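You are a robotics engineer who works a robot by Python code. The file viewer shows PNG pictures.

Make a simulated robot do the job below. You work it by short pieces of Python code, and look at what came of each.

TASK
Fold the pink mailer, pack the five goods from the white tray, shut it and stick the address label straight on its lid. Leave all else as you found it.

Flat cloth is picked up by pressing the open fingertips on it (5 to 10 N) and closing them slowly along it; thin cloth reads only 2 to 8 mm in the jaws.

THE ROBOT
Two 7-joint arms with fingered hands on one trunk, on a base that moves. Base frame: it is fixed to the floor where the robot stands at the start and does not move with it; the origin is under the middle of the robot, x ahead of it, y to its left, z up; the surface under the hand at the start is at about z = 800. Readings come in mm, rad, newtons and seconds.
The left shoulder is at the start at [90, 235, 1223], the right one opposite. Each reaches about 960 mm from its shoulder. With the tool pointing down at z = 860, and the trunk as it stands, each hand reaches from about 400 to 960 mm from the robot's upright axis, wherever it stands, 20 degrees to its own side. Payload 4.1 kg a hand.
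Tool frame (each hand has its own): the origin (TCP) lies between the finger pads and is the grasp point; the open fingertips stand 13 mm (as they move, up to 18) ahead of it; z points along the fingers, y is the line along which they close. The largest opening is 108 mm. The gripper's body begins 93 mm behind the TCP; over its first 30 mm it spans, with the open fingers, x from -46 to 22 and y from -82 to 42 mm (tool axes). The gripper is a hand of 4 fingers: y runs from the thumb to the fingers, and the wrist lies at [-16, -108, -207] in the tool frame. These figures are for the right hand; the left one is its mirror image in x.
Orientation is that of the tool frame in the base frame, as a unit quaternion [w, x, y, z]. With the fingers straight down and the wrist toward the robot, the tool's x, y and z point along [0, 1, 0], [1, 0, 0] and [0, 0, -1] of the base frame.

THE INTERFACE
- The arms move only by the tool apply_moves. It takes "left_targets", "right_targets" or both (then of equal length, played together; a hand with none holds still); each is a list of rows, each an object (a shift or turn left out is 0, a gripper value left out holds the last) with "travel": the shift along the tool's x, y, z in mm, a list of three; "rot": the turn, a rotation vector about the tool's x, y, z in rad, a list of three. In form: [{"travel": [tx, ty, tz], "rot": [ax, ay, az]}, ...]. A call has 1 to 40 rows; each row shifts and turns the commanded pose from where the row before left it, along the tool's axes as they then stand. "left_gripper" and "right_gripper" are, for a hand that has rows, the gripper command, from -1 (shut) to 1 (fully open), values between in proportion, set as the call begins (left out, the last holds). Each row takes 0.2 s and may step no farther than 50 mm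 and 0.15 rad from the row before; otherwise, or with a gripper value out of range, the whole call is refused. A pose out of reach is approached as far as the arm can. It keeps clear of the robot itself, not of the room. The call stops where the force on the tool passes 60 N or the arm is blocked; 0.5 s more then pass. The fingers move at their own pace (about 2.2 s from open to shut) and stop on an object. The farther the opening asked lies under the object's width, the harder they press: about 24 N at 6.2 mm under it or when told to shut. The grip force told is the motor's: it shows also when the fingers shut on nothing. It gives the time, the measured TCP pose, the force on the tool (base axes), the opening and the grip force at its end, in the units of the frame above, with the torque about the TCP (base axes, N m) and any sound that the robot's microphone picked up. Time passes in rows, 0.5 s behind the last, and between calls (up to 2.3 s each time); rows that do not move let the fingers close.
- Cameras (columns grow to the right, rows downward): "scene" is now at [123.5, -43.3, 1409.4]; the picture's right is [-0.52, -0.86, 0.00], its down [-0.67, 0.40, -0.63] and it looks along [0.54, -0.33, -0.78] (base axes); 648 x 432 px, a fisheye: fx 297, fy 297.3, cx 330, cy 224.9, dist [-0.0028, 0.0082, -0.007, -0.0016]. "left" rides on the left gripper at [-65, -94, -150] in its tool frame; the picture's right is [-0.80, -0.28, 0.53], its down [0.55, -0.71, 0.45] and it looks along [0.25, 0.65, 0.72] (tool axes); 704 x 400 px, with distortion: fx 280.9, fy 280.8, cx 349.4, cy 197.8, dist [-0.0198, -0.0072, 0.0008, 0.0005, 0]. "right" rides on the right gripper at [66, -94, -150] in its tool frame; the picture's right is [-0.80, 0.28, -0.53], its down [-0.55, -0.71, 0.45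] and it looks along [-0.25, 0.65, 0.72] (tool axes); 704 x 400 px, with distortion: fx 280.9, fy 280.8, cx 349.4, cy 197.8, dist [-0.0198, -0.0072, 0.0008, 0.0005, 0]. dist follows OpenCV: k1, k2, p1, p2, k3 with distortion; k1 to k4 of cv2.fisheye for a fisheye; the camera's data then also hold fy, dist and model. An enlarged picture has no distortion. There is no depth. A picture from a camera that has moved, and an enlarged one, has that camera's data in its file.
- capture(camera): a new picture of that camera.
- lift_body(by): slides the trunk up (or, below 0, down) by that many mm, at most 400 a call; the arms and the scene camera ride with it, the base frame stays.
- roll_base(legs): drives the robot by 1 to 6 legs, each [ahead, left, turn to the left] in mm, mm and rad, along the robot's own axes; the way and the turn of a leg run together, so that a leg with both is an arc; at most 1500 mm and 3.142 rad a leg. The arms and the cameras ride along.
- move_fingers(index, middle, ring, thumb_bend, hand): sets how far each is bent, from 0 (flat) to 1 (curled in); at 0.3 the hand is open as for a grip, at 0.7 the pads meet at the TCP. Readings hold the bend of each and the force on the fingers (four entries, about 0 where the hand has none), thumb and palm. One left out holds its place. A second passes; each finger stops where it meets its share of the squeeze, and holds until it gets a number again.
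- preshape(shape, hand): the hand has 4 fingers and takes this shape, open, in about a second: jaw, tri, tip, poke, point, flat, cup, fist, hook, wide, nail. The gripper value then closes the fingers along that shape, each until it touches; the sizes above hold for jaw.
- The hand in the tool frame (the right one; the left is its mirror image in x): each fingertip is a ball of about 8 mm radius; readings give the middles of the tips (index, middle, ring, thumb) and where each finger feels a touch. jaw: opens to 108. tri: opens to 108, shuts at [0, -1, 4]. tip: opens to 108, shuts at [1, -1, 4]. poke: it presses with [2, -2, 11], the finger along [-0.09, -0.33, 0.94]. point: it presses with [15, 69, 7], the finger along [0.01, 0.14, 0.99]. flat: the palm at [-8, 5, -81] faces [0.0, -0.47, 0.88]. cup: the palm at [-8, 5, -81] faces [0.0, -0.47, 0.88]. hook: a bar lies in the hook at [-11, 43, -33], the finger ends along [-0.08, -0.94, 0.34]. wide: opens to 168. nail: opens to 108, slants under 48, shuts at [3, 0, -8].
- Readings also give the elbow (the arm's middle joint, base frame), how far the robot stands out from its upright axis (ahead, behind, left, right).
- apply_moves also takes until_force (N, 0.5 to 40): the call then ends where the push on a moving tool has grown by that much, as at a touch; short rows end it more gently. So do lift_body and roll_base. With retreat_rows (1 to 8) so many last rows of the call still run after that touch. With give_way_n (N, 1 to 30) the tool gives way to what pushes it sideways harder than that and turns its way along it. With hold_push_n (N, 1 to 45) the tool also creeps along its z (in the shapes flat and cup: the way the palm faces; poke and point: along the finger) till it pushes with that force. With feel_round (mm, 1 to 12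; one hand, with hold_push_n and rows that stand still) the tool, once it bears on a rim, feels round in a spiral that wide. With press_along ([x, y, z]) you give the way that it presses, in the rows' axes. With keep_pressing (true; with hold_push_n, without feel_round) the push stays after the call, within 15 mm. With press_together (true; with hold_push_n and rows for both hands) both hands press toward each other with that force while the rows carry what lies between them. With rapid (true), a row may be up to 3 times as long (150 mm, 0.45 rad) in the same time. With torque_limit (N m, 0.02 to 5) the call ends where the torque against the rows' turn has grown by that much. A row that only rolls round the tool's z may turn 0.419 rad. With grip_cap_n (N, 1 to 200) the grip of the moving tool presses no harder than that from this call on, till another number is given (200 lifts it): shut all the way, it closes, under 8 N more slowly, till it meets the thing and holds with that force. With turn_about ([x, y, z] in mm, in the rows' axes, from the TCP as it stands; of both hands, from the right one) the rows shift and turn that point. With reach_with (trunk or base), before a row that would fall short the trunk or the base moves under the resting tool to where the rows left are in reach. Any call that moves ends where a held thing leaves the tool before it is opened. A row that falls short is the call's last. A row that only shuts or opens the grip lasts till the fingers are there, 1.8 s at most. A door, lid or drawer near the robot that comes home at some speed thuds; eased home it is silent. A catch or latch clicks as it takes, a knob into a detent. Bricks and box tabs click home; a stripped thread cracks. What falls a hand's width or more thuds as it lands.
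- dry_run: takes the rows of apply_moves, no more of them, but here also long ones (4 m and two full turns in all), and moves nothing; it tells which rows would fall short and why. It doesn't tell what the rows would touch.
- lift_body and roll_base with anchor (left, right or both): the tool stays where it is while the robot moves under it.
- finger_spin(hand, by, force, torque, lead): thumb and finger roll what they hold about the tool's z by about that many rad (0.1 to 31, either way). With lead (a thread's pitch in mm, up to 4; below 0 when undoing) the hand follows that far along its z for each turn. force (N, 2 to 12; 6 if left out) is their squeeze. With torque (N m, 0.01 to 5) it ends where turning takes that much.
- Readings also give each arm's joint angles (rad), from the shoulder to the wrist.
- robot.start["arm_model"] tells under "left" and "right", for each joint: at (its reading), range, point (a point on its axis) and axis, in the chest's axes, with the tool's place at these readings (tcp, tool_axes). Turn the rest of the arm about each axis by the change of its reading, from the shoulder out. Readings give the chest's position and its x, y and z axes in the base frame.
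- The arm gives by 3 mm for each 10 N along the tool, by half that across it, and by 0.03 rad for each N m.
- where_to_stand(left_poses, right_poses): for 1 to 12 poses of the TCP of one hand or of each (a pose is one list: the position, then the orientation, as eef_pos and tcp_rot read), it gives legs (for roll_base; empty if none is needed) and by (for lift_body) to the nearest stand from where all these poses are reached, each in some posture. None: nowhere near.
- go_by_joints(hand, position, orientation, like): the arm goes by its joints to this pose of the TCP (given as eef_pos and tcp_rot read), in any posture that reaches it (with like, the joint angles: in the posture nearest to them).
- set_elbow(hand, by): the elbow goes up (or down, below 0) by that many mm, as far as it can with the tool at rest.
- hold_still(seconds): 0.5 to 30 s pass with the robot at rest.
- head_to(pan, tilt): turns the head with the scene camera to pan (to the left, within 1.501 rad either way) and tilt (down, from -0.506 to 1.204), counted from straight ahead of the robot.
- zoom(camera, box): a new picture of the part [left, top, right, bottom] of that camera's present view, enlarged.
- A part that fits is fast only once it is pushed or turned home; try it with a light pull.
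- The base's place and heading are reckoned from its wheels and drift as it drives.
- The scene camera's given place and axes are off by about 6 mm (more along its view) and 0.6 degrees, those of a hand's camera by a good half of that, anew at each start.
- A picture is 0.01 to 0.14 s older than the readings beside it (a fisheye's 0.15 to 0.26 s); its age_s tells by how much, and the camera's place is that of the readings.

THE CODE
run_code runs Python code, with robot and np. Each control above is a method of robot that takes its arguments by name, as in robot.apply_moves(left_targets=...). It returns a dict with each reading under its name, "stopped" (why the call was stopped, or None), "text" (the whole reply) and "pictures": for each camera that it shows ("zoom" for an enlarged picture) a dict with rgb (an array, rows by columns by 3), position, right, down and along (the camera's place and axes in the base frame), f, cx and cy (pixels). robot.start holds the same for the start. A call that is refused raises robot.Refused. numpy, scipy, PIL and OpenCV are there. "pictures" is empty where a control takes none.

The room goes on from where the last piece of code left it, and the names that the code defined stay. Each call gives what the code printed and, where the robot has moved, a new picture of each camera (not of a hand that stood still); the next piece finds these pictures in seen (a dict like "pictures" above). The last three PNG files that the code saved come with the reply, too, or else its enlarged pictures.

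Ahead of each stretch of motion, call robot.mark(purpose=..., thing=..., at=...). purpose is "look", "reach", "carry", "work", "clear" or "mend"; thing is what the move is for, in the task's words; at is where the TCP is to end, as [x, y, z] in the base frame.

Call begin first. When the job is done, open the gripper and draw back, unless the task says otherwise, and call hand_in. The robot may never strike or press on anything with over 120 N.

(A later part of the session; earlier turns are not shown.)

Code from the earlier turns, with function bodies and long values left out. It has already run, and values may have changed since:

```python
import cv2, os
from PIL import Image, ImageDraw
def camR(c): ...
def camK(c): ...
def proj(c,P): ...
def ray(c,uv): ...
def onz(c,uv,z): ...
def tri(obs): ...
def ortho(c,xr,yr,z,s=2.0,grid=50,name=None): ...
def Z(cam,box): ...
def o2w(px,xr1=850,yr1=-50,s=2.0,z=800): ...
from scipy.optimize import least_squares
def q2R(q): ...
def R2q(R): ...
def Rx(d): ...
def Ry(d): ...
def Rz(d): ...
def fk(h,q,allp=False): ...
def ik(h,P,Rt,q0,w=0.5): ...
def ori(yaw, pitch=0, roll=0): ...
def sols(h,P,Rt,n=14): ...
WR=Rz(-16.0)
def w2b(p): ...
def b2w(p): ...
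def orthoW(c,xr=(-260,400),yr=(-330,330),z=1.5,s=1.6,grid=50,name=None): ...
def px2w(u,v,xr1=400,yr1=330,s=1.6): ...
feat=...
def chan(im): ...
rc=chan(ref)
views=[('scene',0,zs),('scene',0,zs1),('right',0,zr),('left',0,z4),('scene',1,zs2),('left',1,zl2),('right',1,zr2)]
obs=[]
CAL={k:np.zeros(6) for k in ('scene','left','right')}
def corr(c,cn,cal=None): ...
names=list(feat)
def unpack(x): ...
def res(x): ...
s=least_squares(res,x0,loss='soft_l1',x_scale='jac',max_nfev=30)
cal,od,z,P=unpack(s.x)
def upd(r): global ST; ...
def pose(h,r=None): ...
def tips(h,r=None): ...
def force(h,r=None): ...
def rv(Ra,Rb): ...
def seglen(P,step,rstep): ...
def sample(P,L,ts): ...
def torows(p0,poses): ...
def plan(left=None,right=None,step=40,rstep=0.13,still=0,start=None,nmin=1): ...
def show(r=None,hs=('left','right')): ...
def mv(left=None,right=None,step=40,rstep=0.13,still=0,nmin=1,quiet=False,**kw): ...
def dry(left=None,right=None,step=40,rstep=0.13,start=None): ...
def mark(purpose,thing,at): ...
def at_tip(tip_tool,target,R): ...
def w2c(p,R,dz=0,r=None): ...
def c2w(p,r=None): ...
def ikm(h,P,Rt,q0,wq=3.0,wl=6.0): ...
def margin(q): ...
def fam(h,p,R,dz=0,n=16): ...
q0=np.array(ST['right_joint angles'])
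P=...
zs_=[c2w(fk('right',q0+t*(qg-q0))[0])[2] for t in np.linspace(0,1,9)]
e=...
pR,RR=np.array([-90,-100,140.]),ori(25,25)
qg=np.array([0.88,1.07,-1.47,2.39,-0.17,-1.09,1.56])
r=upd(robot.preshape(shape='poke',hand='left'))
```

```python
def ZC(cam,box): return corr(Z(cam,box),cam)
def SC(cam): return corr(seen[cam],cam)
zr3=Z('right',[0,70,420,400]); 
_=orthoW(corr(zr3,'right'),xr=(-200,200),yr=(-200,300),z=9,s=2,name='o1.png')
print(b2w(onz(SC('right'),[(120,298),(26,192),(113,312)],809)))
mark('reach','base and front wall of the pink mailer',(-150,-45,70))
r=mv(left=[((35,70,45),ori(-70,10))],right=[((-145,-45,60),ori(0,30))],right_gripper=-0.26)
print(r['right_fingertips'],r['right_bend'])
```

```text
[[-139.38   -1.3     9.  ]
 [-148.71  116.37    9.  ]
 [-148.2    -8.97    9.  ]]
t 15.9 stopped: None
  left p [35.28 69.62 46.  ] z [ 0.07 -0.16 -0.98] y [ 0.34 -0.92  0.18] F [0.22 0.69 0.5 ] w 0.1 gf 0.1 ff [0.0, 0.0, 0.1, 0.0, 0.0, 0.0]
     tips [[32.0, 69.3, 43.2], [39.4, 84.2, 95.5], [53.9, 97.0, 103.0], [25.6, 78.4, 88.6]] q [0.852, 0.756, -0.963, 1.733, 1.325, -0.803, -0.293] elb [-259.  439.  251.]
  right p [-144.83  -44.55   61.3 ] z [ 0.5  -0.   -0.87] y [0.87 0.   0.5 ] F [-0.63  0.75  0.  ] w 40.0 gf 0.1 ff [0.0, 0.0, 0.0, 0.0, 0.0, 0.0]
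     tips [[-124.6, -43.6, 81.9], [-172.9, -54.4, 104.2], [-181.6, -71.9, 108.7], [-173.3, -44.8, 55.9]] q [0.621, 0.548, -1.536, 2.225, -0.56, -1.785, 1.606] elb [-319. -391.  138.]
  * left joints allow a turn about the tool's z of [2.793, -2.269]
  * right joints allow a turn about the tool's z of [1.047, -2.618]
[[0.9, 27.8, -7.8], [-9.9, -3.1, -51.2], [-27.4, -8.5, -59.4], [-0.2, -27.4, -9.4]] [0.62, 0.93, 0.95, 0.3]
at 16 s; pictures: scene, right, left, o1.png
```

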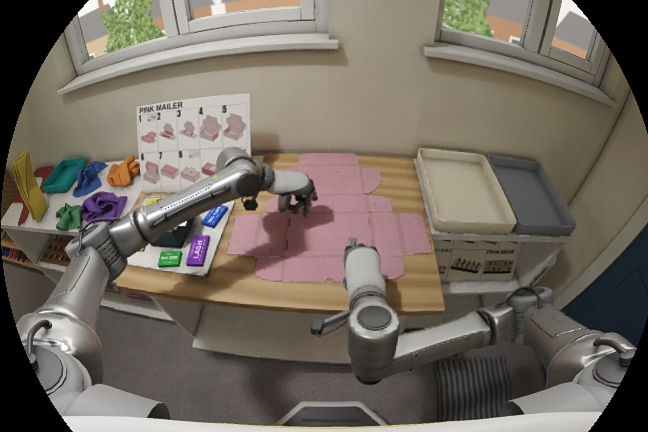

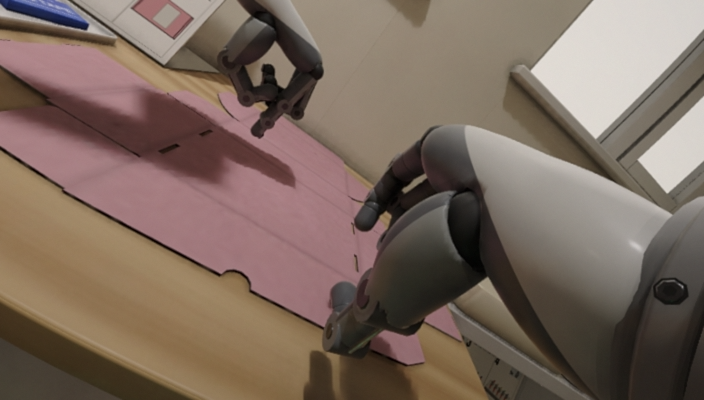

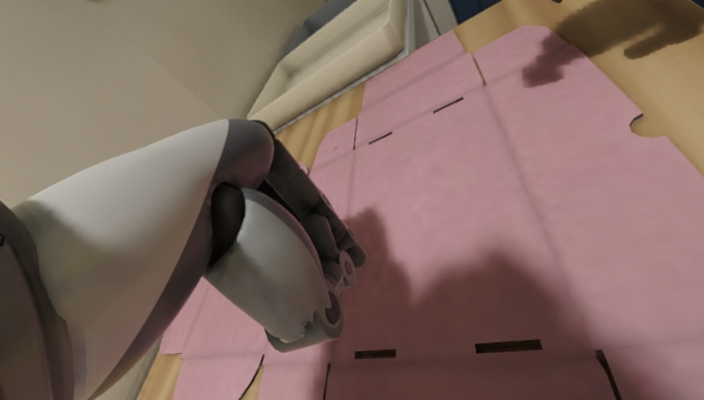

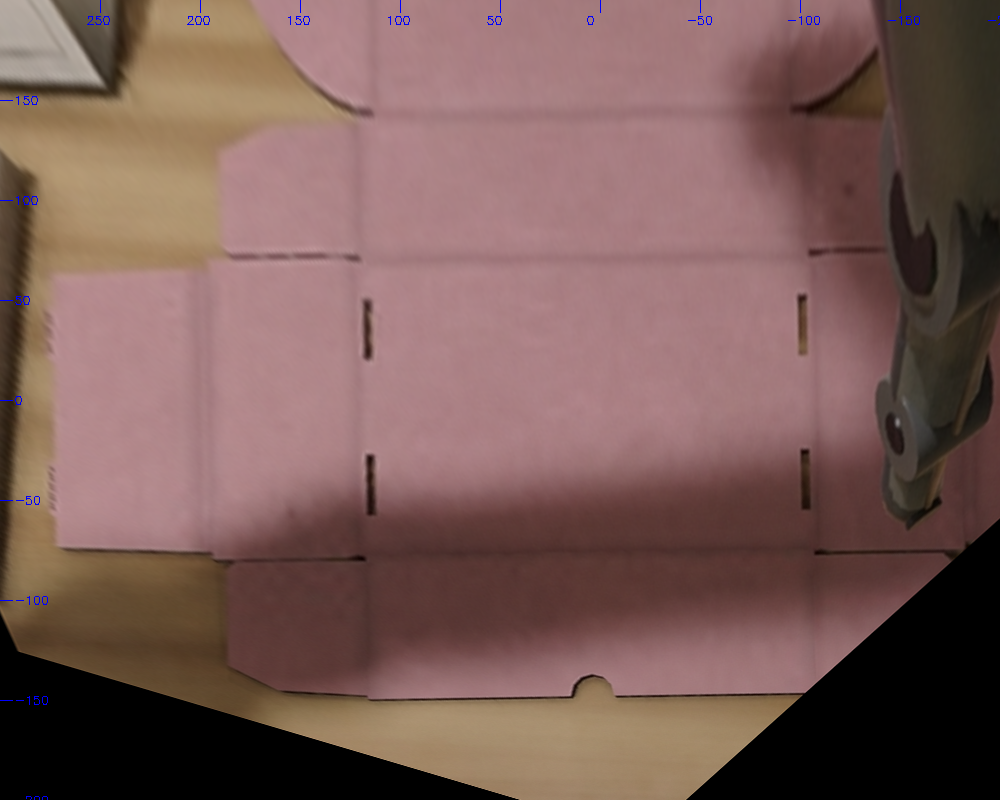

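```python
zt=Z('right',[290,250,420,380])
zl3=Z('left',[330,0,704,400])
mark('reach','base of the pink mailer (hold it down)',(35,70,18))
r=mv(left=[((35,70,10),None)],step=8,until_force=3)
print(tips('left')[0], r['left_fingertips'])
Image.fromarray(zt['rgb']).save('a.png')
```

```text
t 18.0 stopped: stopped in row 5 (left hand): the force on the tool changed by as much as was asked; the commanded pose now lies on the row's line, as far along as the tool got
  left p [34.3  70.48 13.7 ] z [ 0.07 -0.16 -0.98] y [ 0.34 -0.92  0.18] F [0.96 1.   1.2 ] w 0.1 gf 0.1 ff [1.5, 0.1, 0.0, 0.0, 0.0, 0.1]
     tips [[32.0, 68.6, 11.6], [38.4, 85.1, 63.2], [53.0, 97.9, 70.7], [24.6, 79.2, 56.3]] q [0.817, 0.728, -0.979, 1.688, 1.316, -0.768, -0.34] elb [-264.  432.  232.]
  * left_touch [[-6.5, 3.4, 11.6], None, None, None]
  * left joints allow a turn about the tool's z of [2.793, -2.618]
  * stopped in row 5 (left hand) the force on the tool changed by as much as was asked; the commanded pose now lies on the row's line, as far along as the tool got
[32.02 68.6  11.63] [[-2.8, 0.6, 2.2], [9.2, -3.3, -50.8], [27.3, -8.8, -59.4], [-5.8, -3.8, -44.0]]
at 18 s; pictures: scene, left, a.png
```

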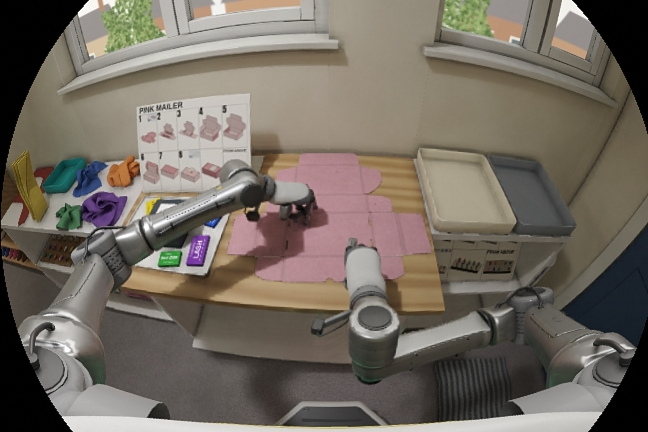

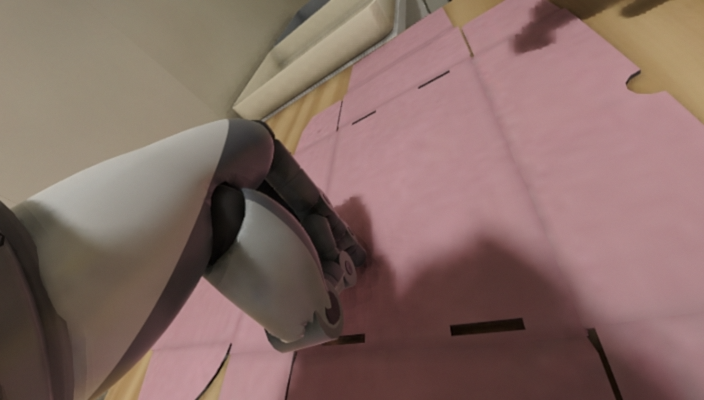

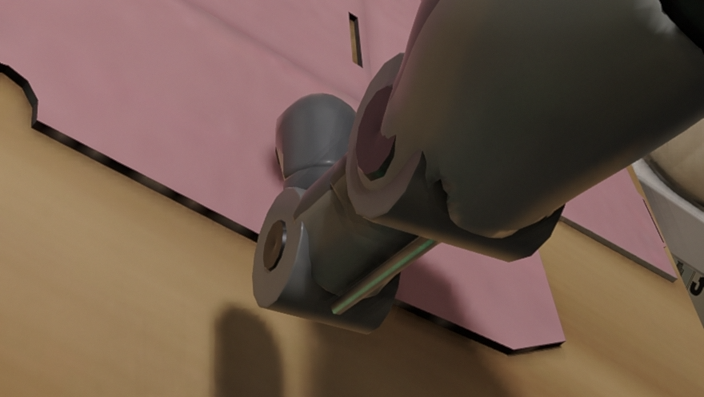

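```python
def on_tool_plane(h,c,uv,ax,val,r=None):
    p,R=pose(h,r); o=R.T@(b2w(c['position'])-p); d=(ray(c,uv)@WR)@R
    return o+d*((val-o[ax])/d[:,ax])[:,None]
print('thumb joints',on_tool_plane('right',zt,[(277,243),(378,130)],0,7), on_tool_plane('right',zt,[(318,133),(322,95)],0,0))
zr4=Z('right',[0,30,440,400]); zl4=Z('left',[300,0,704,400])
def addview(cn,ep,c,refim,zz,feats,thr=0.72,S=42):
    vi=len(views); views.append((cn,ep,c))
    im=orthoW(corr(c,cn),z=zz,grid=0); ic=chan(im); valid=im.sum(2)>0; got=[]
    for n,(u,v) in feats.items():
        h=30 if n.startswith('slot') else 18
        if v-h-S<0 or u-h-S<0 or u+h+S>=im.shape[1]: continue
        T=refim[v-h:v+h+1,u-h:u+h+1]; A=ic[v-h-S:v+h+S+1,u-h-S:u+h+S+1]
        m=cv2.matchTemplate(A,T,cv2.TM_CCOEFF_NORMED); j,i=np.unravel_index(m.argmax(),m.shape)
        if m.max()<thr or min(i,j)<1 or max(i,j)>=2*S: continue
        di=0.5*(m[j,i-1]-m[j,i+1])/(m[j,i-1]-2*m[j,i]+m[j,i+1]); dj=0.5*(m[j-1,i]-m[j+1,i])/(m[j-1,i]-2*m[j,i]+m[j+1,i])
        uu,vv=u+i-S+di,v+j-S+dj
        if not valid[int(vv)-h:int(vv)+h,int(uu)-h:int(uu)+h].all(): continue
        w=px2w(uu,vv)
        if np.linalg.norm(w-P[names.index(n)])>14: continue
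        got.append(n); obs.append((vi,n,proj(corr(c,cn),w2b([*w,zz]))[0]))
    print(cn,got)
addview('right',1,zr3,rc,6,feat); addview('right',1,zr4,rc,4,feat); addview('left',1,zl3,rc,4,feat); addview('left',1,zl4,rc,4,feat)
def res2(x):
    o=res(x); o[-1]=(x[21]-2.0)/0.7; return o
s=least_squares(res2,s.x,loss='soft_l1',x_scale='jac',max_nfev=40)
cal,od,z,P=unpack(s.x); print({k:np.r_[v[:3],np.degrees(v[3:])] for k,v in cal.items()},od,z, np.std(s.fun[:-22])*0.5)
for n,p in zip(names,P): print(n,p,end='; ')
CAL.update(cal)
_=orthoW(corr(zr4,'right'),xr=(-200,100),yr=(-200,200),z=2,s=2.5,name='o1.png')
_=orthoW(corr(zl4,'left'),xr=(-200,100),yr=(-200,200),z=2,s=2.5,name='o2.png')
```

```text
thumb joints [[  7.   -53.05 -24.29]
 [  7.   -38.86 -45.72]] [[  0.   -28.37 -11.61]
 [  0.   -19.53  -8.08]]
Traceback (most recent call last):
  File "code22", line 23, in <module>
    addview('right',1,zr3,rc,6,feat); addview('right',1,zr4,rc,4,feat); addview('left',1,zl3,rc,4,feat); addview('left',1,zl4,rc,4,feat)
    ~~~~~~~^^^^^^^^^^^^^^^^^^^^^^^^^
  File "code22", line 20, in addview
    if np.linalg.norm(w-P[names.index(n)])>14: continue
                        ~^^^^^^^^^^^^^^^^
IndexError: index 3 is out of bounds for axis 0 with size 3
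at 18 s; pictures: 047_zoom.png, 048_zoom.png
```

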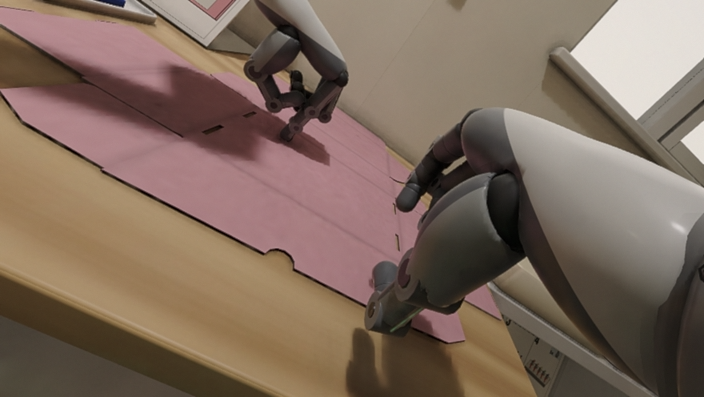

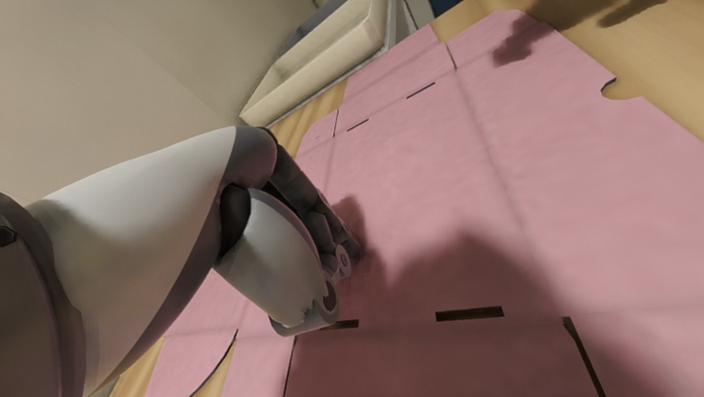

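```python
views=views[:7]; obs=[o for o in obs if o[0]<7]
BA=s; cal,od,z,P=unpack(BA.x)
addview('right',1,zr3,rc,6,feat); addview('right',1,zr4,rc,4,feat); addview('left',1,zl3,rc,4,feat); addview('left',1,zl4,rc,4,feat)
def res2(x):
    o=res(x); o[-1]=(x[21]-2.0)/0.7; return o
BA=least_squares(res2,BA.x,loss='soft_l1',x_scale='jac',max_nfev=40)
cal,od,z,P=unpack(BA.x); print({k:np.r_[v[:3],np.degrees(v[3:])] for k,v in cal.items()},od,z, np.std(BA.fun[:-22])*0.5)
for n,p in zip(names,P): print(n,p,end='; ')
CAL.update(cal); FP=dict(zip(names,P.copy()))
_=orthoW(corr(zr4,'right'),xr=(-200,100),yr=(-200,200),z=2,s=2.5,name='o1.png')
_=orthoW(corr(zl4,'left'),xr=(-200,100),yr=(-200,200),z=2,s=2.5,name='o2.png')
```

```text
right ['slotLB', 'slotLF', 'slotRB', 'slotRF', 'iLB', 'iLF', 'iRB', 'oLB', 'oLF', 'eBL', 'eFL', 'notch', 'fL', 'tL', 'tR', 'cL', 'cR']
right ['slotLB', 'slotLF', 'slotRF', 'iLB', 'iRF', 'oLB', 'oLF', 'eBL', 'eBR', 'eFR', 'notch', 'fL', 'tR', 'cR']
left ['slotLB', 'slotLF', 'slotRB', 'slotRF', 'iRB', 'iRF', 'oRB', 'oRF', 'eBR', 'eFR', 'notch', 'tL', 'cL']
left ['slotLB', 'slotLF', 'slotRB', 'slotRF', 'iRF', 'oRB', 'oRF', 'eFR', 'notch', 'tL', 'cL']
{'scene': array([-4.45,  5.35, -4.45,  0.42,  0.07,  0.05]), 'left': array([ 2.94, -0.33,  3.89,  0.11,  0.09, -0.42]), 'right': array([-1.56, -3.27,  0.76,  0.16, -0.34,  0.  ])} [ 1.02 -6.88 -0.67] 4.07740313116264 0.8233688991688791
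slotLB [ 38.78 117.22]; slotLF [-39.64 116.76]; slotRB [  41.  -101.2]; slotRF [ -36.53 -101.99]; iLB [ 66.5 274.4]; iLF [-71.84 273.04]; iRB [  72.45 -257.87]; iRF [ -64.99 -258.66]; oLB [ 73.92 197.21]; oRB [  78.2  -181.06]; oRF [ -72.36 -181.58]; oLF [-76.46 195.37]; eBL [127.84 190.85]; eBR [ 133.28 -173.34]; eFL [-131.66  187.7 ]; eFR [-126.85 -175.79]; notch [-137.26    5.87]; fL [261.87 178.15]; fR [ 268.29 -158.  ]; tL [291.57 114.89]; tR [293.39 -93.41]; cL [148.22 115.88]; cR [150.39 -97.35];
at 18 s; pictures: o1.png, o2.png
```

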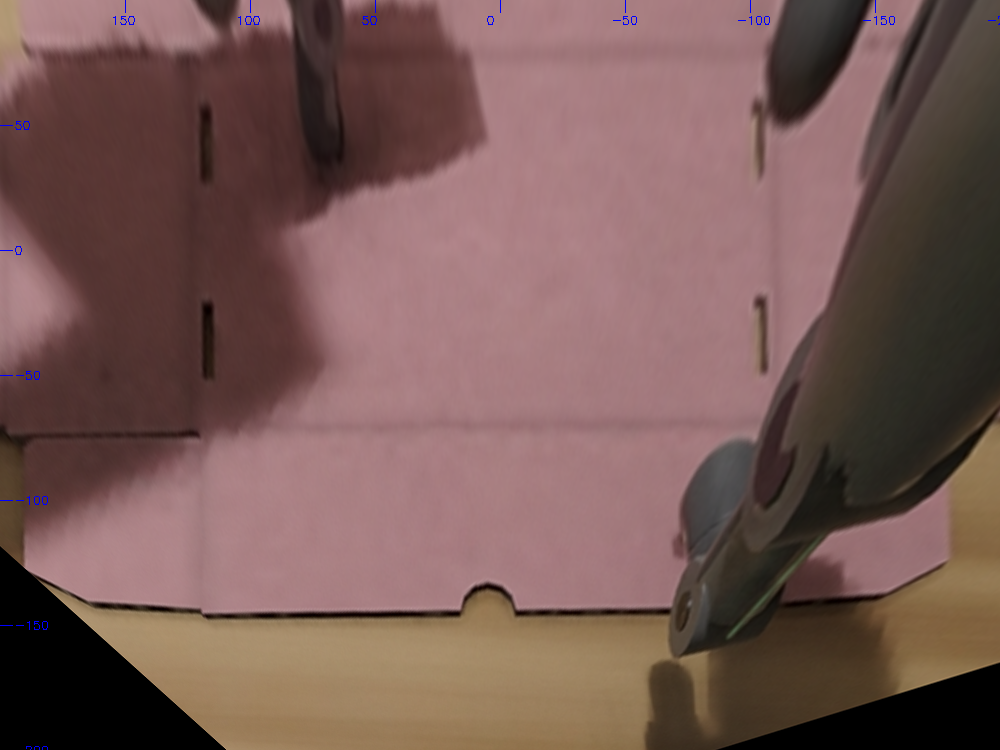

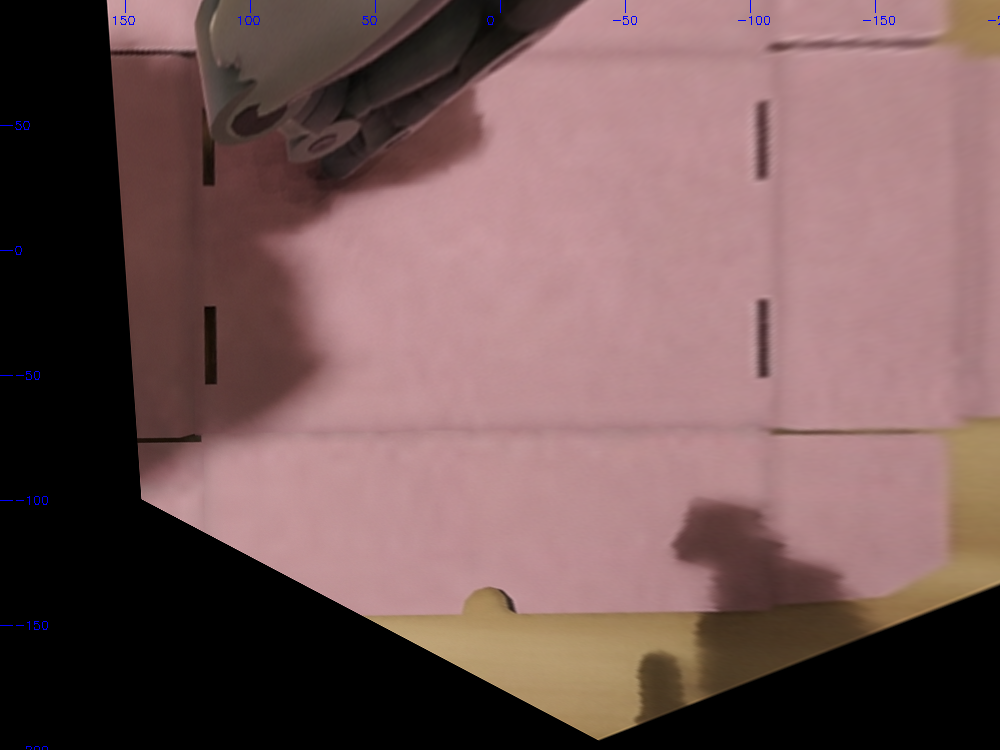

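```python
ZERO={'travel':[0,0,0],'rot':[0,0,0]}
def press(h,N,n=5,**kw):
    r=upd(robot.apply_moves(**{h+'_targets':[ZERO]*n},hold_push_n=N,keep_pressing=True,**kw)); show(r,[h]); return r
mark('work','base of the pink mailer (hold it down)',(35,70,12))
press('left',8)
TH=np.array([0,-27.5,-9.0])
R_=ori(0,12)
mark('reach','front wall of the pink mailer',at_tip(TH,(-163,-45,9),R_))
r=mv(right=[(at_tip(TH,(-163,-45,20),R_),R_)],step=20)
r=mv(right=[(at_tip(TH,(-163,-45,3),R_),R_)],step=3,until_force=2.5)
print(r['right_fingertips'], pose('right')[0]+pose('right')[1]@TH)
zt=Z('right',[270,240,400,380])
```

```text
t 19.4 stopped: None
  left p [34.14 70.33 13.2 ] z [ 0.07 -0.17 -0.98] y [ 0.34 -0.92  0.18] F [-1.03  0.33  7.8 ] w 0.1 gf 0.0 ff [7.7, 0.1, 0.1, 0.0, 0.0, 0.0]
     tips [[31.9, 68.4, 11.1], [38.2, 85.1, 62.6], [52.8, 97.9, 70.2], [24.4, 79.3, 55.7]] q [0.815, 0.726, -0.977, 1.682, 1.319, -0.766, -0.347] elb [-264.  433.  230.]
  * left_mean force [-0.69, 0.91, 6.93]
  * left_still pressing with 8
  * left_touch [[-4.5, 4.0, 11.2], None, None, None]
  * right_mean force [-0.04, -0.01, -0.13]
  * left joints allow a turn about the tool's z of [2.793, -2.618]
t 20.6 stopped: None
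  right p [-135.08  -43.73   16.3 ] z [ 0.21  0.   -0.98] y [ 0.98 -0.    0.21] F [-0.15  0.89  0.2 ] w 40.0 gf 0.0 ff [0.0, 0.0, 0.0, 0.1, 0.1, 0.0]
     tips [[-109.5, -42.9, 29.7], [-148.8, -53.7, 65.7], [-155.8, -71.2, 72.6], [-163.8, -43.9, 19.8]] q [0.618, 0.553, -1.395, 2.199, -0.18, -1.707, 1.569] elb [-315. -392.  142.]
  * left_still pressing with 8
  * left_touch [[-4.5, 5.0, 11.9], None, None, None]
  * right joints allow a turn about the tool's z of [0.873, -2.269]
t 22.3 stopped: stopped in row 6 (right hand): the force on the tool changed by as much as was asked; the commanded pose now lies on the row's line, as far along as the tool got
  right p [-134.49  -45.43    6.3 ] z [ 0.21  0.   -0.98] y [ 0.98 -0.    0.21] F [ 0.01 -0.41  1.5 ] w 40.4 gf 0.0 ff [0.1, 0.0, 0.1, 0.0, 0.6, 0.1]
     tips [[-108.9, -44.6, 19.7], [-148.2, -55.4, 55.7], [-155.2, -72.9, 62.6], [-163.2, -45.6, 9.8]] q [0.602, 0.555, -1.4, 2.175, -0.195, -1.679, 1.573] elb [-320. -391.  139.]
  * left_still pressing with 8
  * left_touch [[-4.8, 3.3, 11.6], None, None, None]
  * right_touch [None, None, None, [3.0, -25.0, 0.4]]
  * right joints allow a turn about the tool's z of [0.873, -2.269]
  * stopped in row 6 (right hand) the force on the tool changed by as much as was asked; the commanded pose now lies on the row's line, as far along as the tool got
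[[0.9, 27.8, -7.8], [-9.9, -3.1, -51.2], [-27.4, -8.5, -59.4], [-0.2, -27.4, -9.4]] [-163.26  -45.4     9.37]
at 22 s; pictures: scene, right, 052_zoom.png
```

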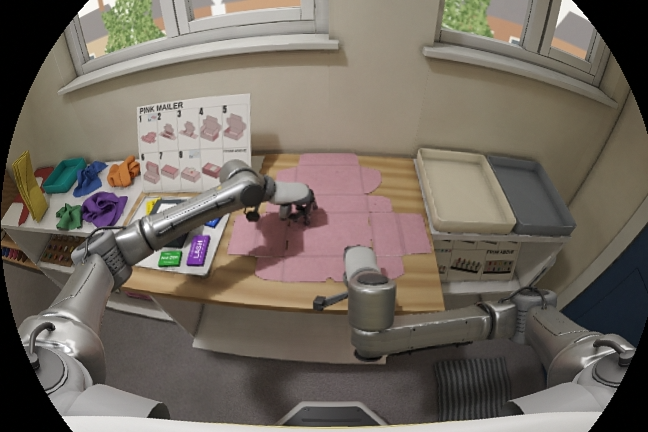

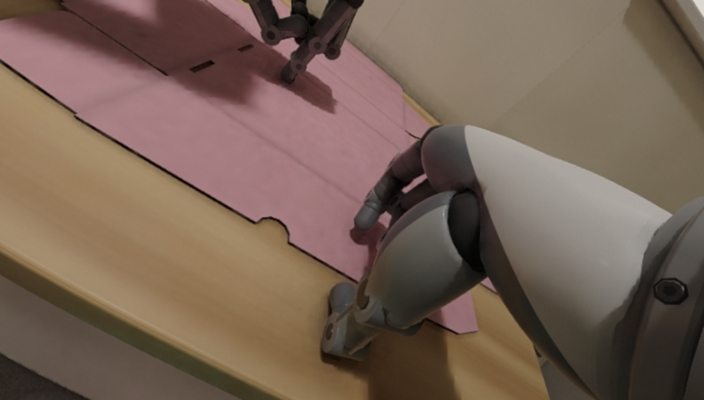

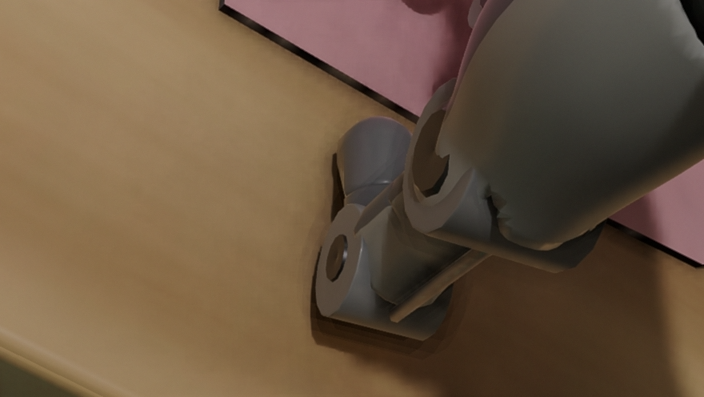

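```python
mark('work','front wall of the pink mailer (get under its edge)',pose('right')[0]+[20,0,0])
p,R=pose('right')
r=mv(right=[(p+[20,0,0],None)],step=2.5,hold_push_n=3,until_force=6)
zt=Z('right',[230,190,420,380])
```

```text
t 24.4 stopped: None
  right p [-116.51  -43.92    5.9 ] z [ 0.21  0.   -0.98] y [0.98 0.   0.21] F [-3.26  0.11  3.  ] w 41.8 gf 0.1 ff [0.0, 0.0, 0.0, 0.1, 6.1, 0.0]
     tips [[-90.9, -43.0, 19.2], [-130.0, -54.1, 55.3], [-137.0, -71.6, 62.2], [-148.7, -44.8, 8.2]] q [0.62, 0.557, -1.368, 2.14, -0.161, -1.644, 1.559] elb [-312. -391.  141.]
  * left_still pressing with 8
  * left_touch [[-5.2, 5.1, 13.3], None, None, None]
  * right_touch [None, None, None, [-2.0, -25.7, -0.3]]
  * right joints allow a turn about the tool's z of [1.047, -4.712]
at 24 s; pictures: scene, right, 055_zoom.png
```

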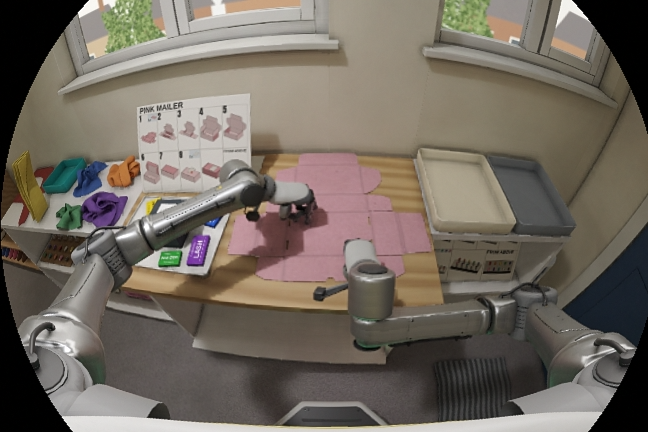

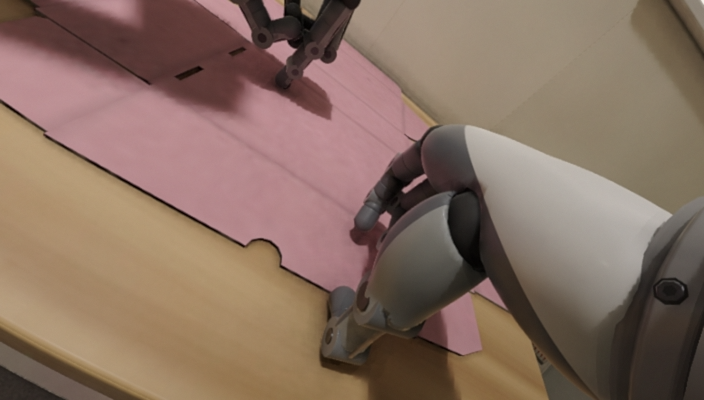

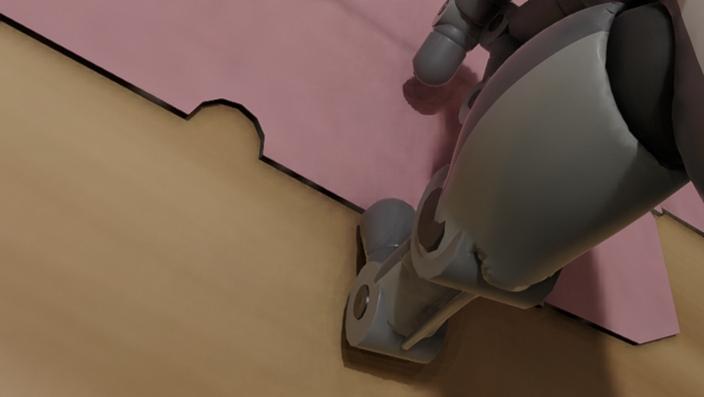

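```python
zt=Z('right',[295,270,375,330])
zt2=Z('left',[560,0,704,120])
c=corr(zt,'right'); print(b2w(onz(c,[(10,10)],802)))
zr5=Z('right',[0,30,440,400]); _=orthoW(corr(zr5,'right'),xr=(-200,100),yr=(-200,200),z=2,s=2.5,name='o1.png')
Image.fromarray((255*(zt['rgb']/255.)**0.6).astype(np.uint8)).save('a.png')
```

```text
[[-144.77  -10.12    2.  ]]
at 24 s; pictures: o1.png, a.png
```

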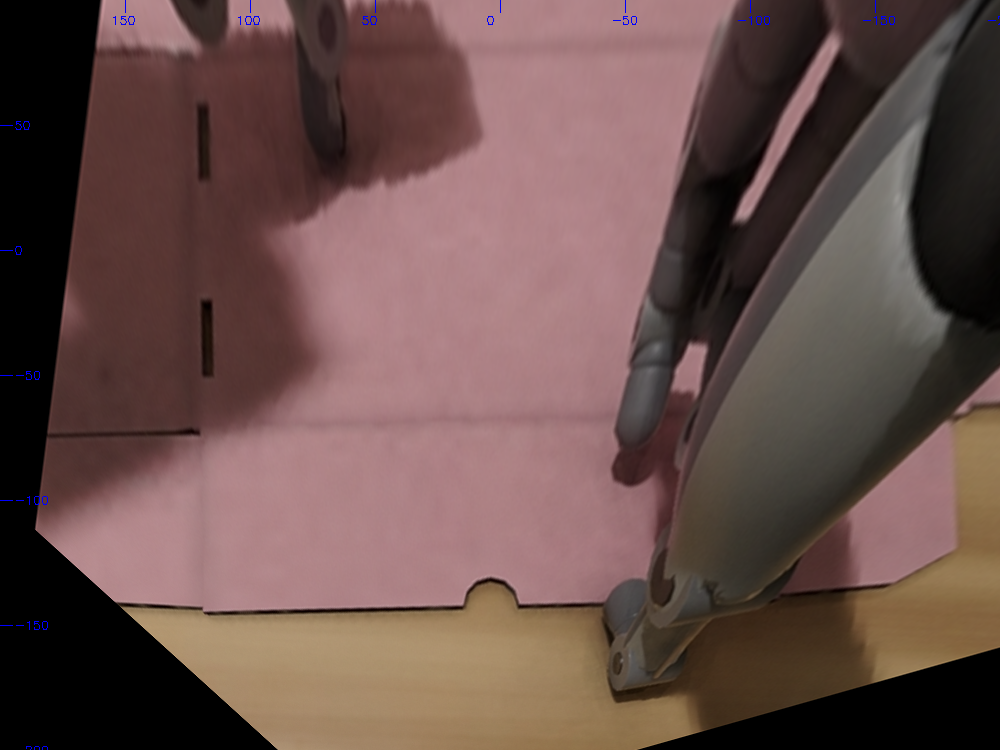

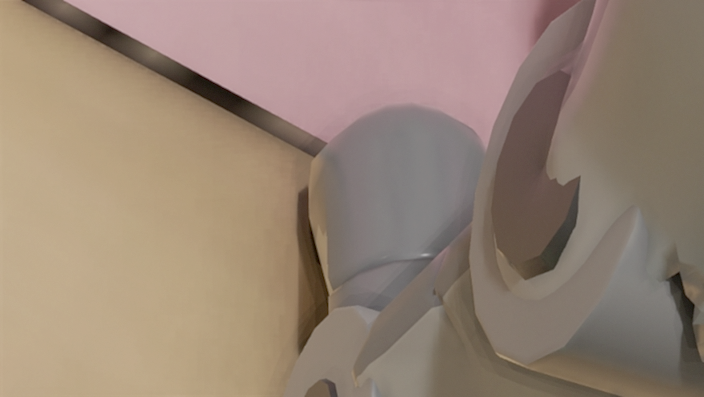

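```python
p,R=pose('right')
mark('work','front wall of the pink mailer (lift it)',p+[3,0,11])
r=mv(right=[(p+[1,0,4],None),(p+[3,0,11],None)],step=2,still=1)
zt=Z('right',[230,190,420,380])
```

```text
t 26.3 stopped: None
  right p [-112.35  -45.01   17.1 ] z [ 0.21  0.   -0.98] y [0.98 0.   0.21] F [0.11 0.34 0.8 ] w 39.7 gf 0.0 ff [0.0, 0.0, 0.1, 0.0, 0.1, 0.1]
     tips [[-86.7, -44.1, 30.4], [-125.9, -55.2, 66.5], [-132.8, -72.7, 73.4], [-141.5, -46.3, 20.6]] q [0.632, 0.553, -1.351, 2.157, -0.141, -1.663, 1.543] elb [-312. -390.  145.]
  * left_still pressing with 8
  * left_touch [[-5.8, -3.0, 9.5], None, None, None]
  * right joints allow a turn about the tool's z of [0.873, -2.094]
at 26 s; pictures: scene, right, 061_zoom.png
```

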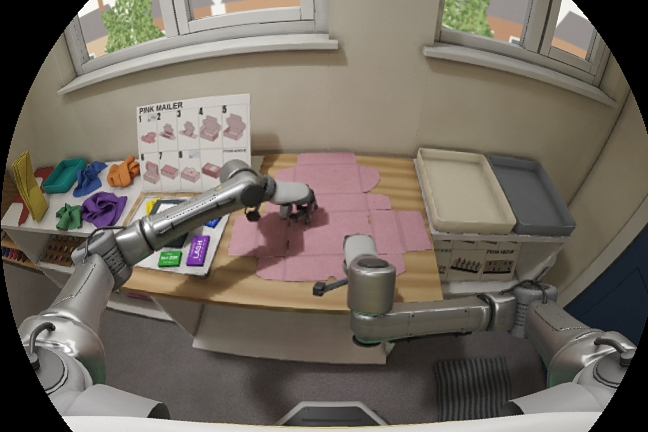

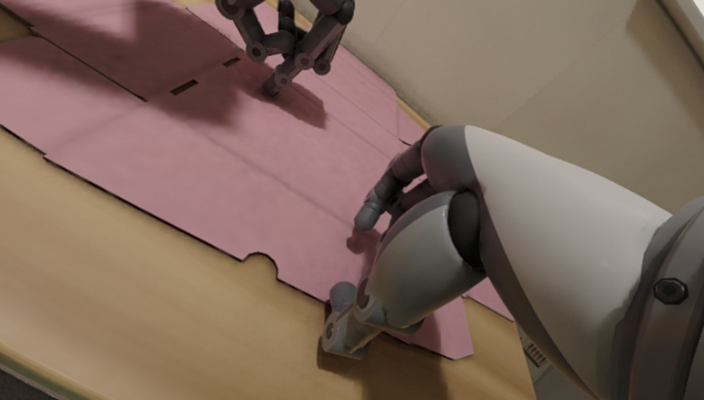

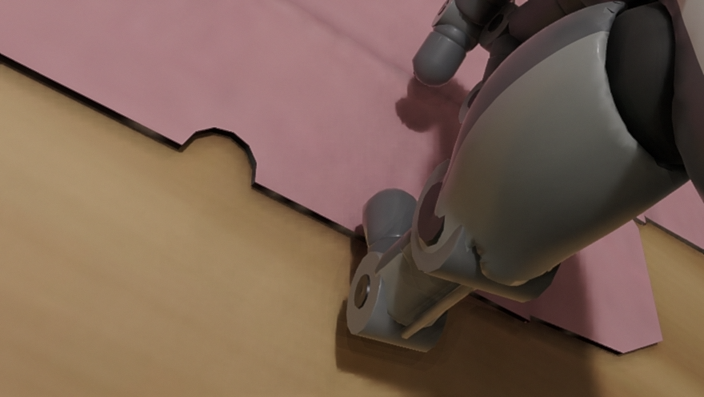

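```python
zr5=Z('right',[0,30,500,400]); _=orthoW(corr(zr5,'right'),xr=(-200,100),yr=(-200,200),z=2,s=2.5,name='o1.png')
zl5=Z('left',[300,0,704,400]); _=orthoW(corr(zl5,'left'),xr=(-200,100),yr=(-200,200),z=2,s=2.5,name='o2.png')
zs5=Z('scene',[215,140,445,320]); _=orthoW(corr(zs5,'scene'),z=2,name='o3.png')
```

```text
at 26 s; pictures: o1.png, o2.png, o3.png
```

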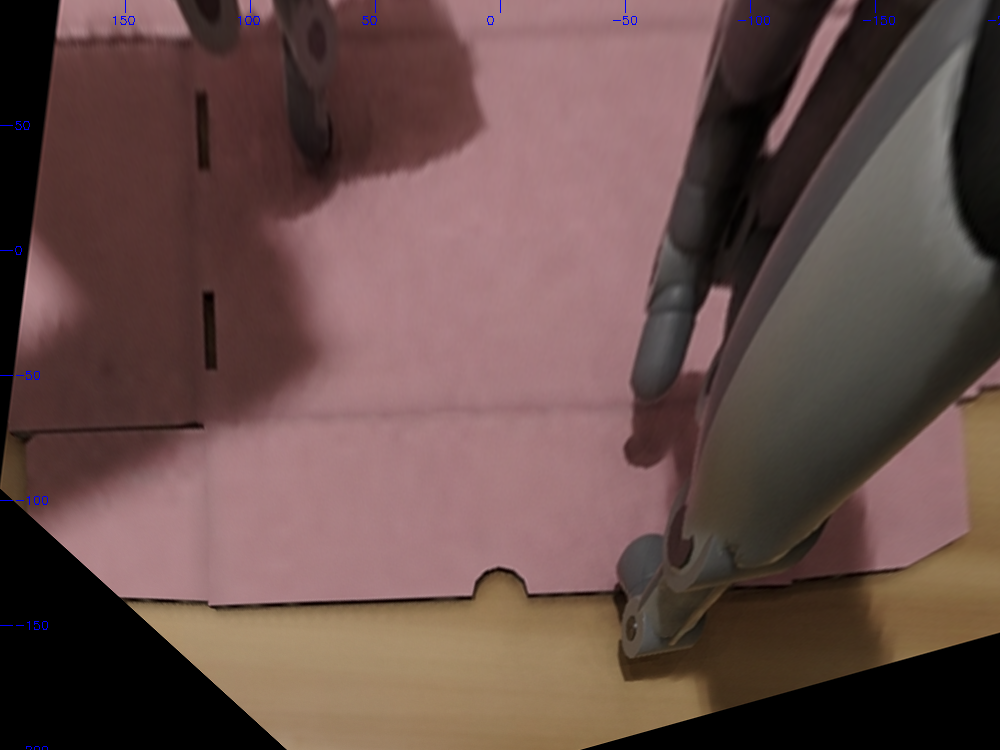

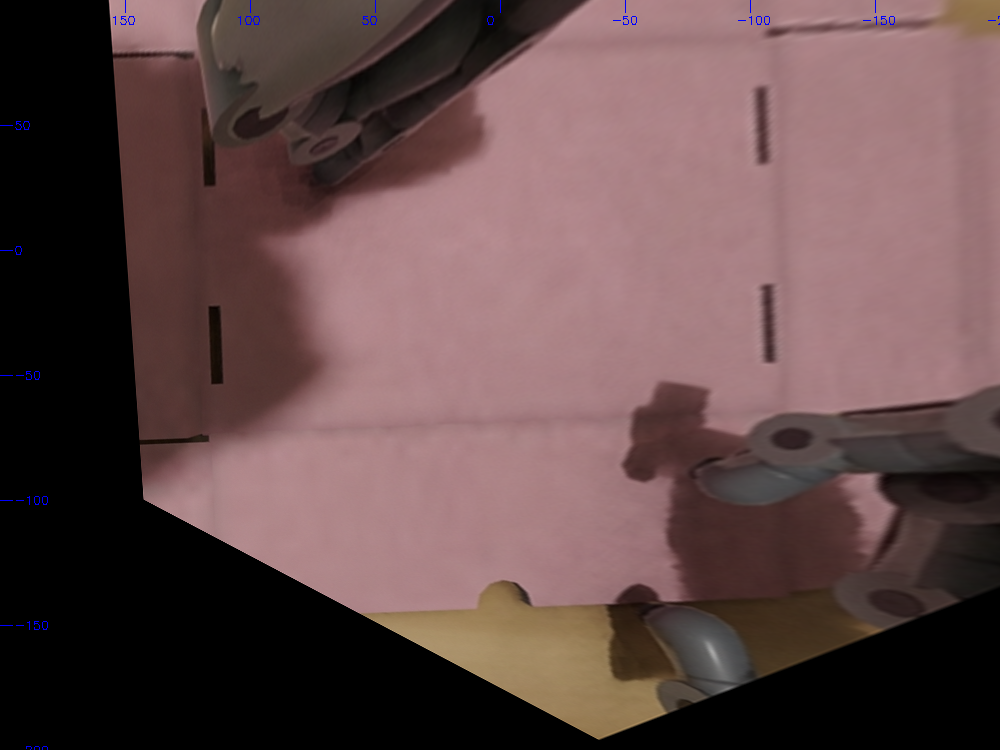

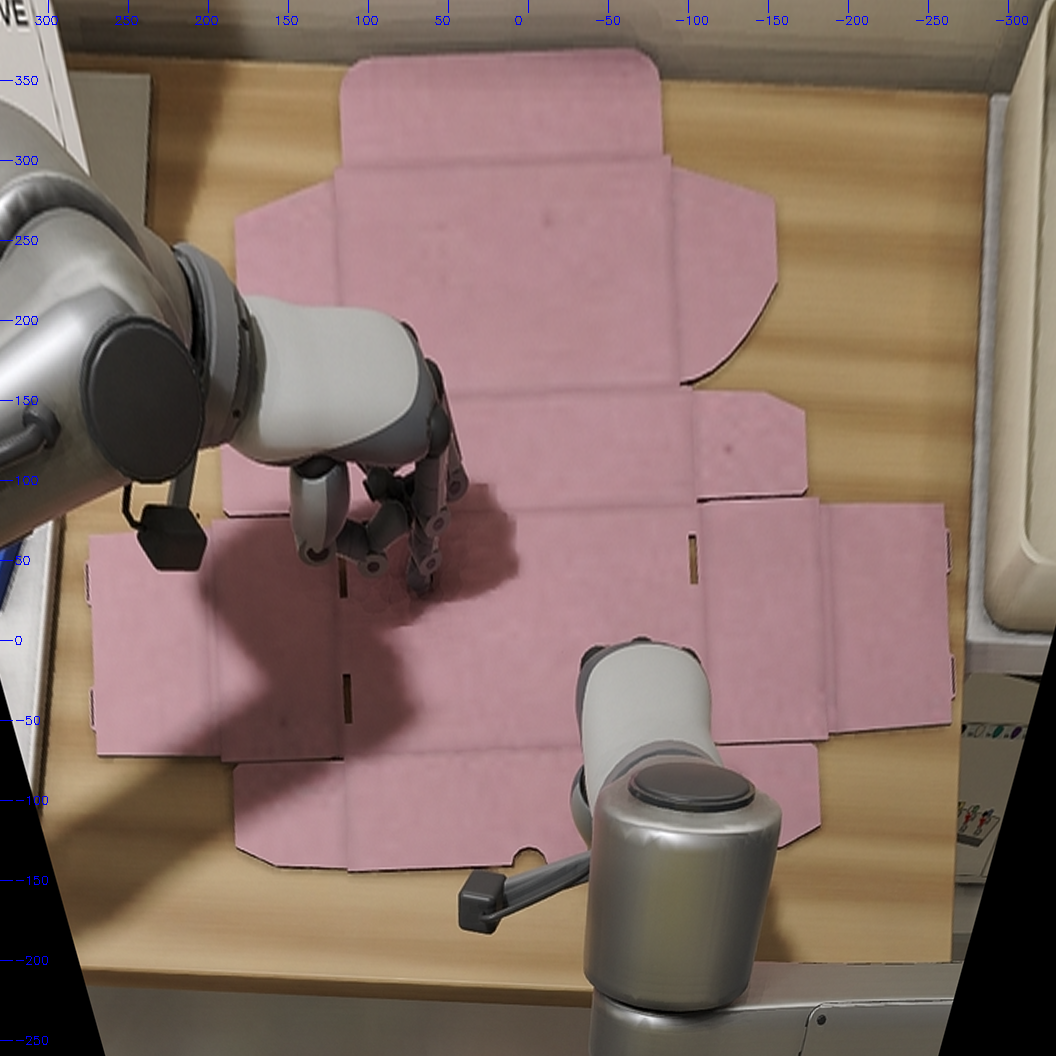

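```python
c=corr(zl5,'left'); cl=corr(robot.capture(camera='left')['pictures']['left'],'left')
uv=proj(cl,w2b(tips('right')[[0,3]])); print(uv)
for i,(u,v) in enumerate(uv):
    zz=Z('left',[int(max(u-45,0)),int(max(v-28,0)),int(min(u+45,704)),int(max(v-28,0))+56])
    Image.fromarray((255*(zz['rgb']/255.)**0.6).astype(np.uint8)).save('a%d.png'%i)
```

```text
[[497.57  51.44]
 [595.91  15.13]]
at 26 s; pictures: a0.png, a1.png
```

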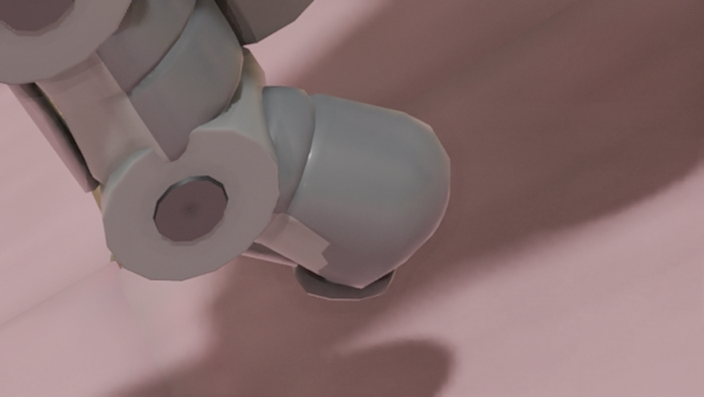

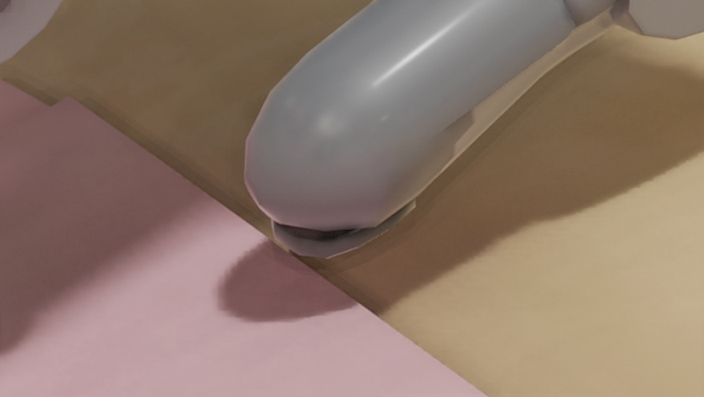

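```python
mark('work','base of the pink mailer (hold it down)',pose('left')[0])
press('left',16,n=5)
R_=ori(2,20)
mark('mend','front wall of the pink mailer (get under its edge)',at_tip(TH,(-155,30,9),R_))
r=mv(right=[(at_tip(TH,(-155,0,20),R_),R_),(at_tip(TH,(-156,30,13),R_),R_)],step=20)
r=mv(right=[(at_tip(TH,(-156,30,4),R_),R_)],step=2,until_force=2)
print(pose('right')[0]+pose('right')[1]@TH)
p,R=pose('right')
r=mv(right=[(p+[16,0,-0.3],None)],step=2,until_force=6,still=0)
zt=Z('right',[230,190,420,380])
```

```text
t 27.6 stopped: None
  left p [33.63 68.11 11.9 ] z [ 0.07 -0.17 -0.98] y [ 0.34 -0.92  0.18] F [-0.05 -4.18 16.  ] w 0.1 gf 0.0 ff [15.9, 0.0, 0.1, 0.0, 0.0, 0.1]
     tips [[26.8, 75.4, 11.5], [37.6, 83.0, 61.3], [52.1, 95.7, 68.9], [23.8, 77.1, 54.4]] q [0.815, 0.723, -0.977, 1.674, 1.321, -0.763, -0.354] elb [-262.  430.  233.]
  * left_mean force [0.12, -3.36, 12.98]
  * left_still pressing with 16
  * left_touch [[-7.2, -7.3, 7.8], None, None, None]
  * right_mean force [0.0, -0.02, 0.08]
  * left joints allow a turn about the tool's z of [2.793, -2.618]
t 29.6 stopped: None
  right p [-127.79   28.79   13.1 ] z [ 0.35  0.   -0.94] y [0.94 0.03 0.35] F [ 0.23 -0.45 -0.6 ] w 39.7 gf 0.0 ff [0.0, 0.1, 0.0, 0.0, 0.1, 0.1]
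     tips [[-104.4, 30.6, 30.0], [-148.1, 18.6, 60.1], [-155.4, 0.9, 66.1], [-157.1, 26.6, 12.3]] q [0.651, 0.367, -1.477, 2.018, -0.347, -1.712, 1.583] elb [-302. -325.  122.]
  * left_still pressing with 16
  * left_touch [[-6.7, -8.3, 8.5], None, None, None]
  * right joints allow a turn about the tool's z of [0.873, -3.84]
t 30.9 stopped: stopped in row 4 (right hand): the force on the tool changed by as much as was asked; the commanded pose now lies on the row's line, as far along as the tool got
  right p [-126.62   33.08   10.1 ] z [ 0.34  0.01 -0.94] y [0.94 0.03 0.34] F [-0.76  0.1   0.9 ] w 40.1 gf 0.2 ff [0.0, 0.1, 0.0, 0.1, 0.8, 0.0]
     tips [[-103.3, 34.8, 27.0], [-146.8, 22.7, 57.1], [-154.1, 4.9, 63.1], [-155.9, 30.9, 9.4]] q [0.648, 0.361, -1.477, 2.004, -0.349, -1.703, 1.588] elb [-305. -321.  119.]
  * left_still pressing with 16
  * left_touch [[-6.6, -6.5, 8.6], None, None, None]
  * right_touch [None, None, None, [3.0, -33.6, -1.9]]
  * right joints allow a turn about the tool's z of [0.873, -3.84]
  * stopped in row 4 (right hand) the force on the tool changed by as much as was asked; the commanded pose now lies on the row's line, as far along as the tool got
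[-155.52   32.1     9.08]
t 33.1 stopped: stopped in row 8 (right hand): the force on the tool changed by as much as was asked; the commanded pose now lies on the row's line, as far along as the tool got
  right p [-117.54   32.98   10.4 ] z [ 0.34  0.01 -0.94] y [0.94 0.03 0.34] F [-2.88 -1.55 -0.1 ] w 42.6 gf 0.0 ff [0.0, 0.0, 0.1, 0.1, 3.8, 0.1]
     tips [[-94.1, 34.7, 27.2], [-137.5, 22.6, 57.6], [-144.8, 4.9, 63.5], [-148.6, 31.0, 9.0]] q [0.656, 0.363, -1.456, 1.99, -0.328, -1.682, 1.58] elb [-303. -323.  124.]
  * left_still pressing with 16
  * left_touch [[-7.1, -6.5, 8.0], None, None, None]
  * right_touch [None, None, None, [-6.2, -26.9, 0.3]]
  * right joints allow a turn about the tool's z of [0.873, -4.014]
  * stopped in row 8 (right hand) the force on the tool changed by as much as was asked; the commanded pose now lies on the row's line, as far along as the tool got
at 33 s; pictures: scene, right, 073_zoom.png
```

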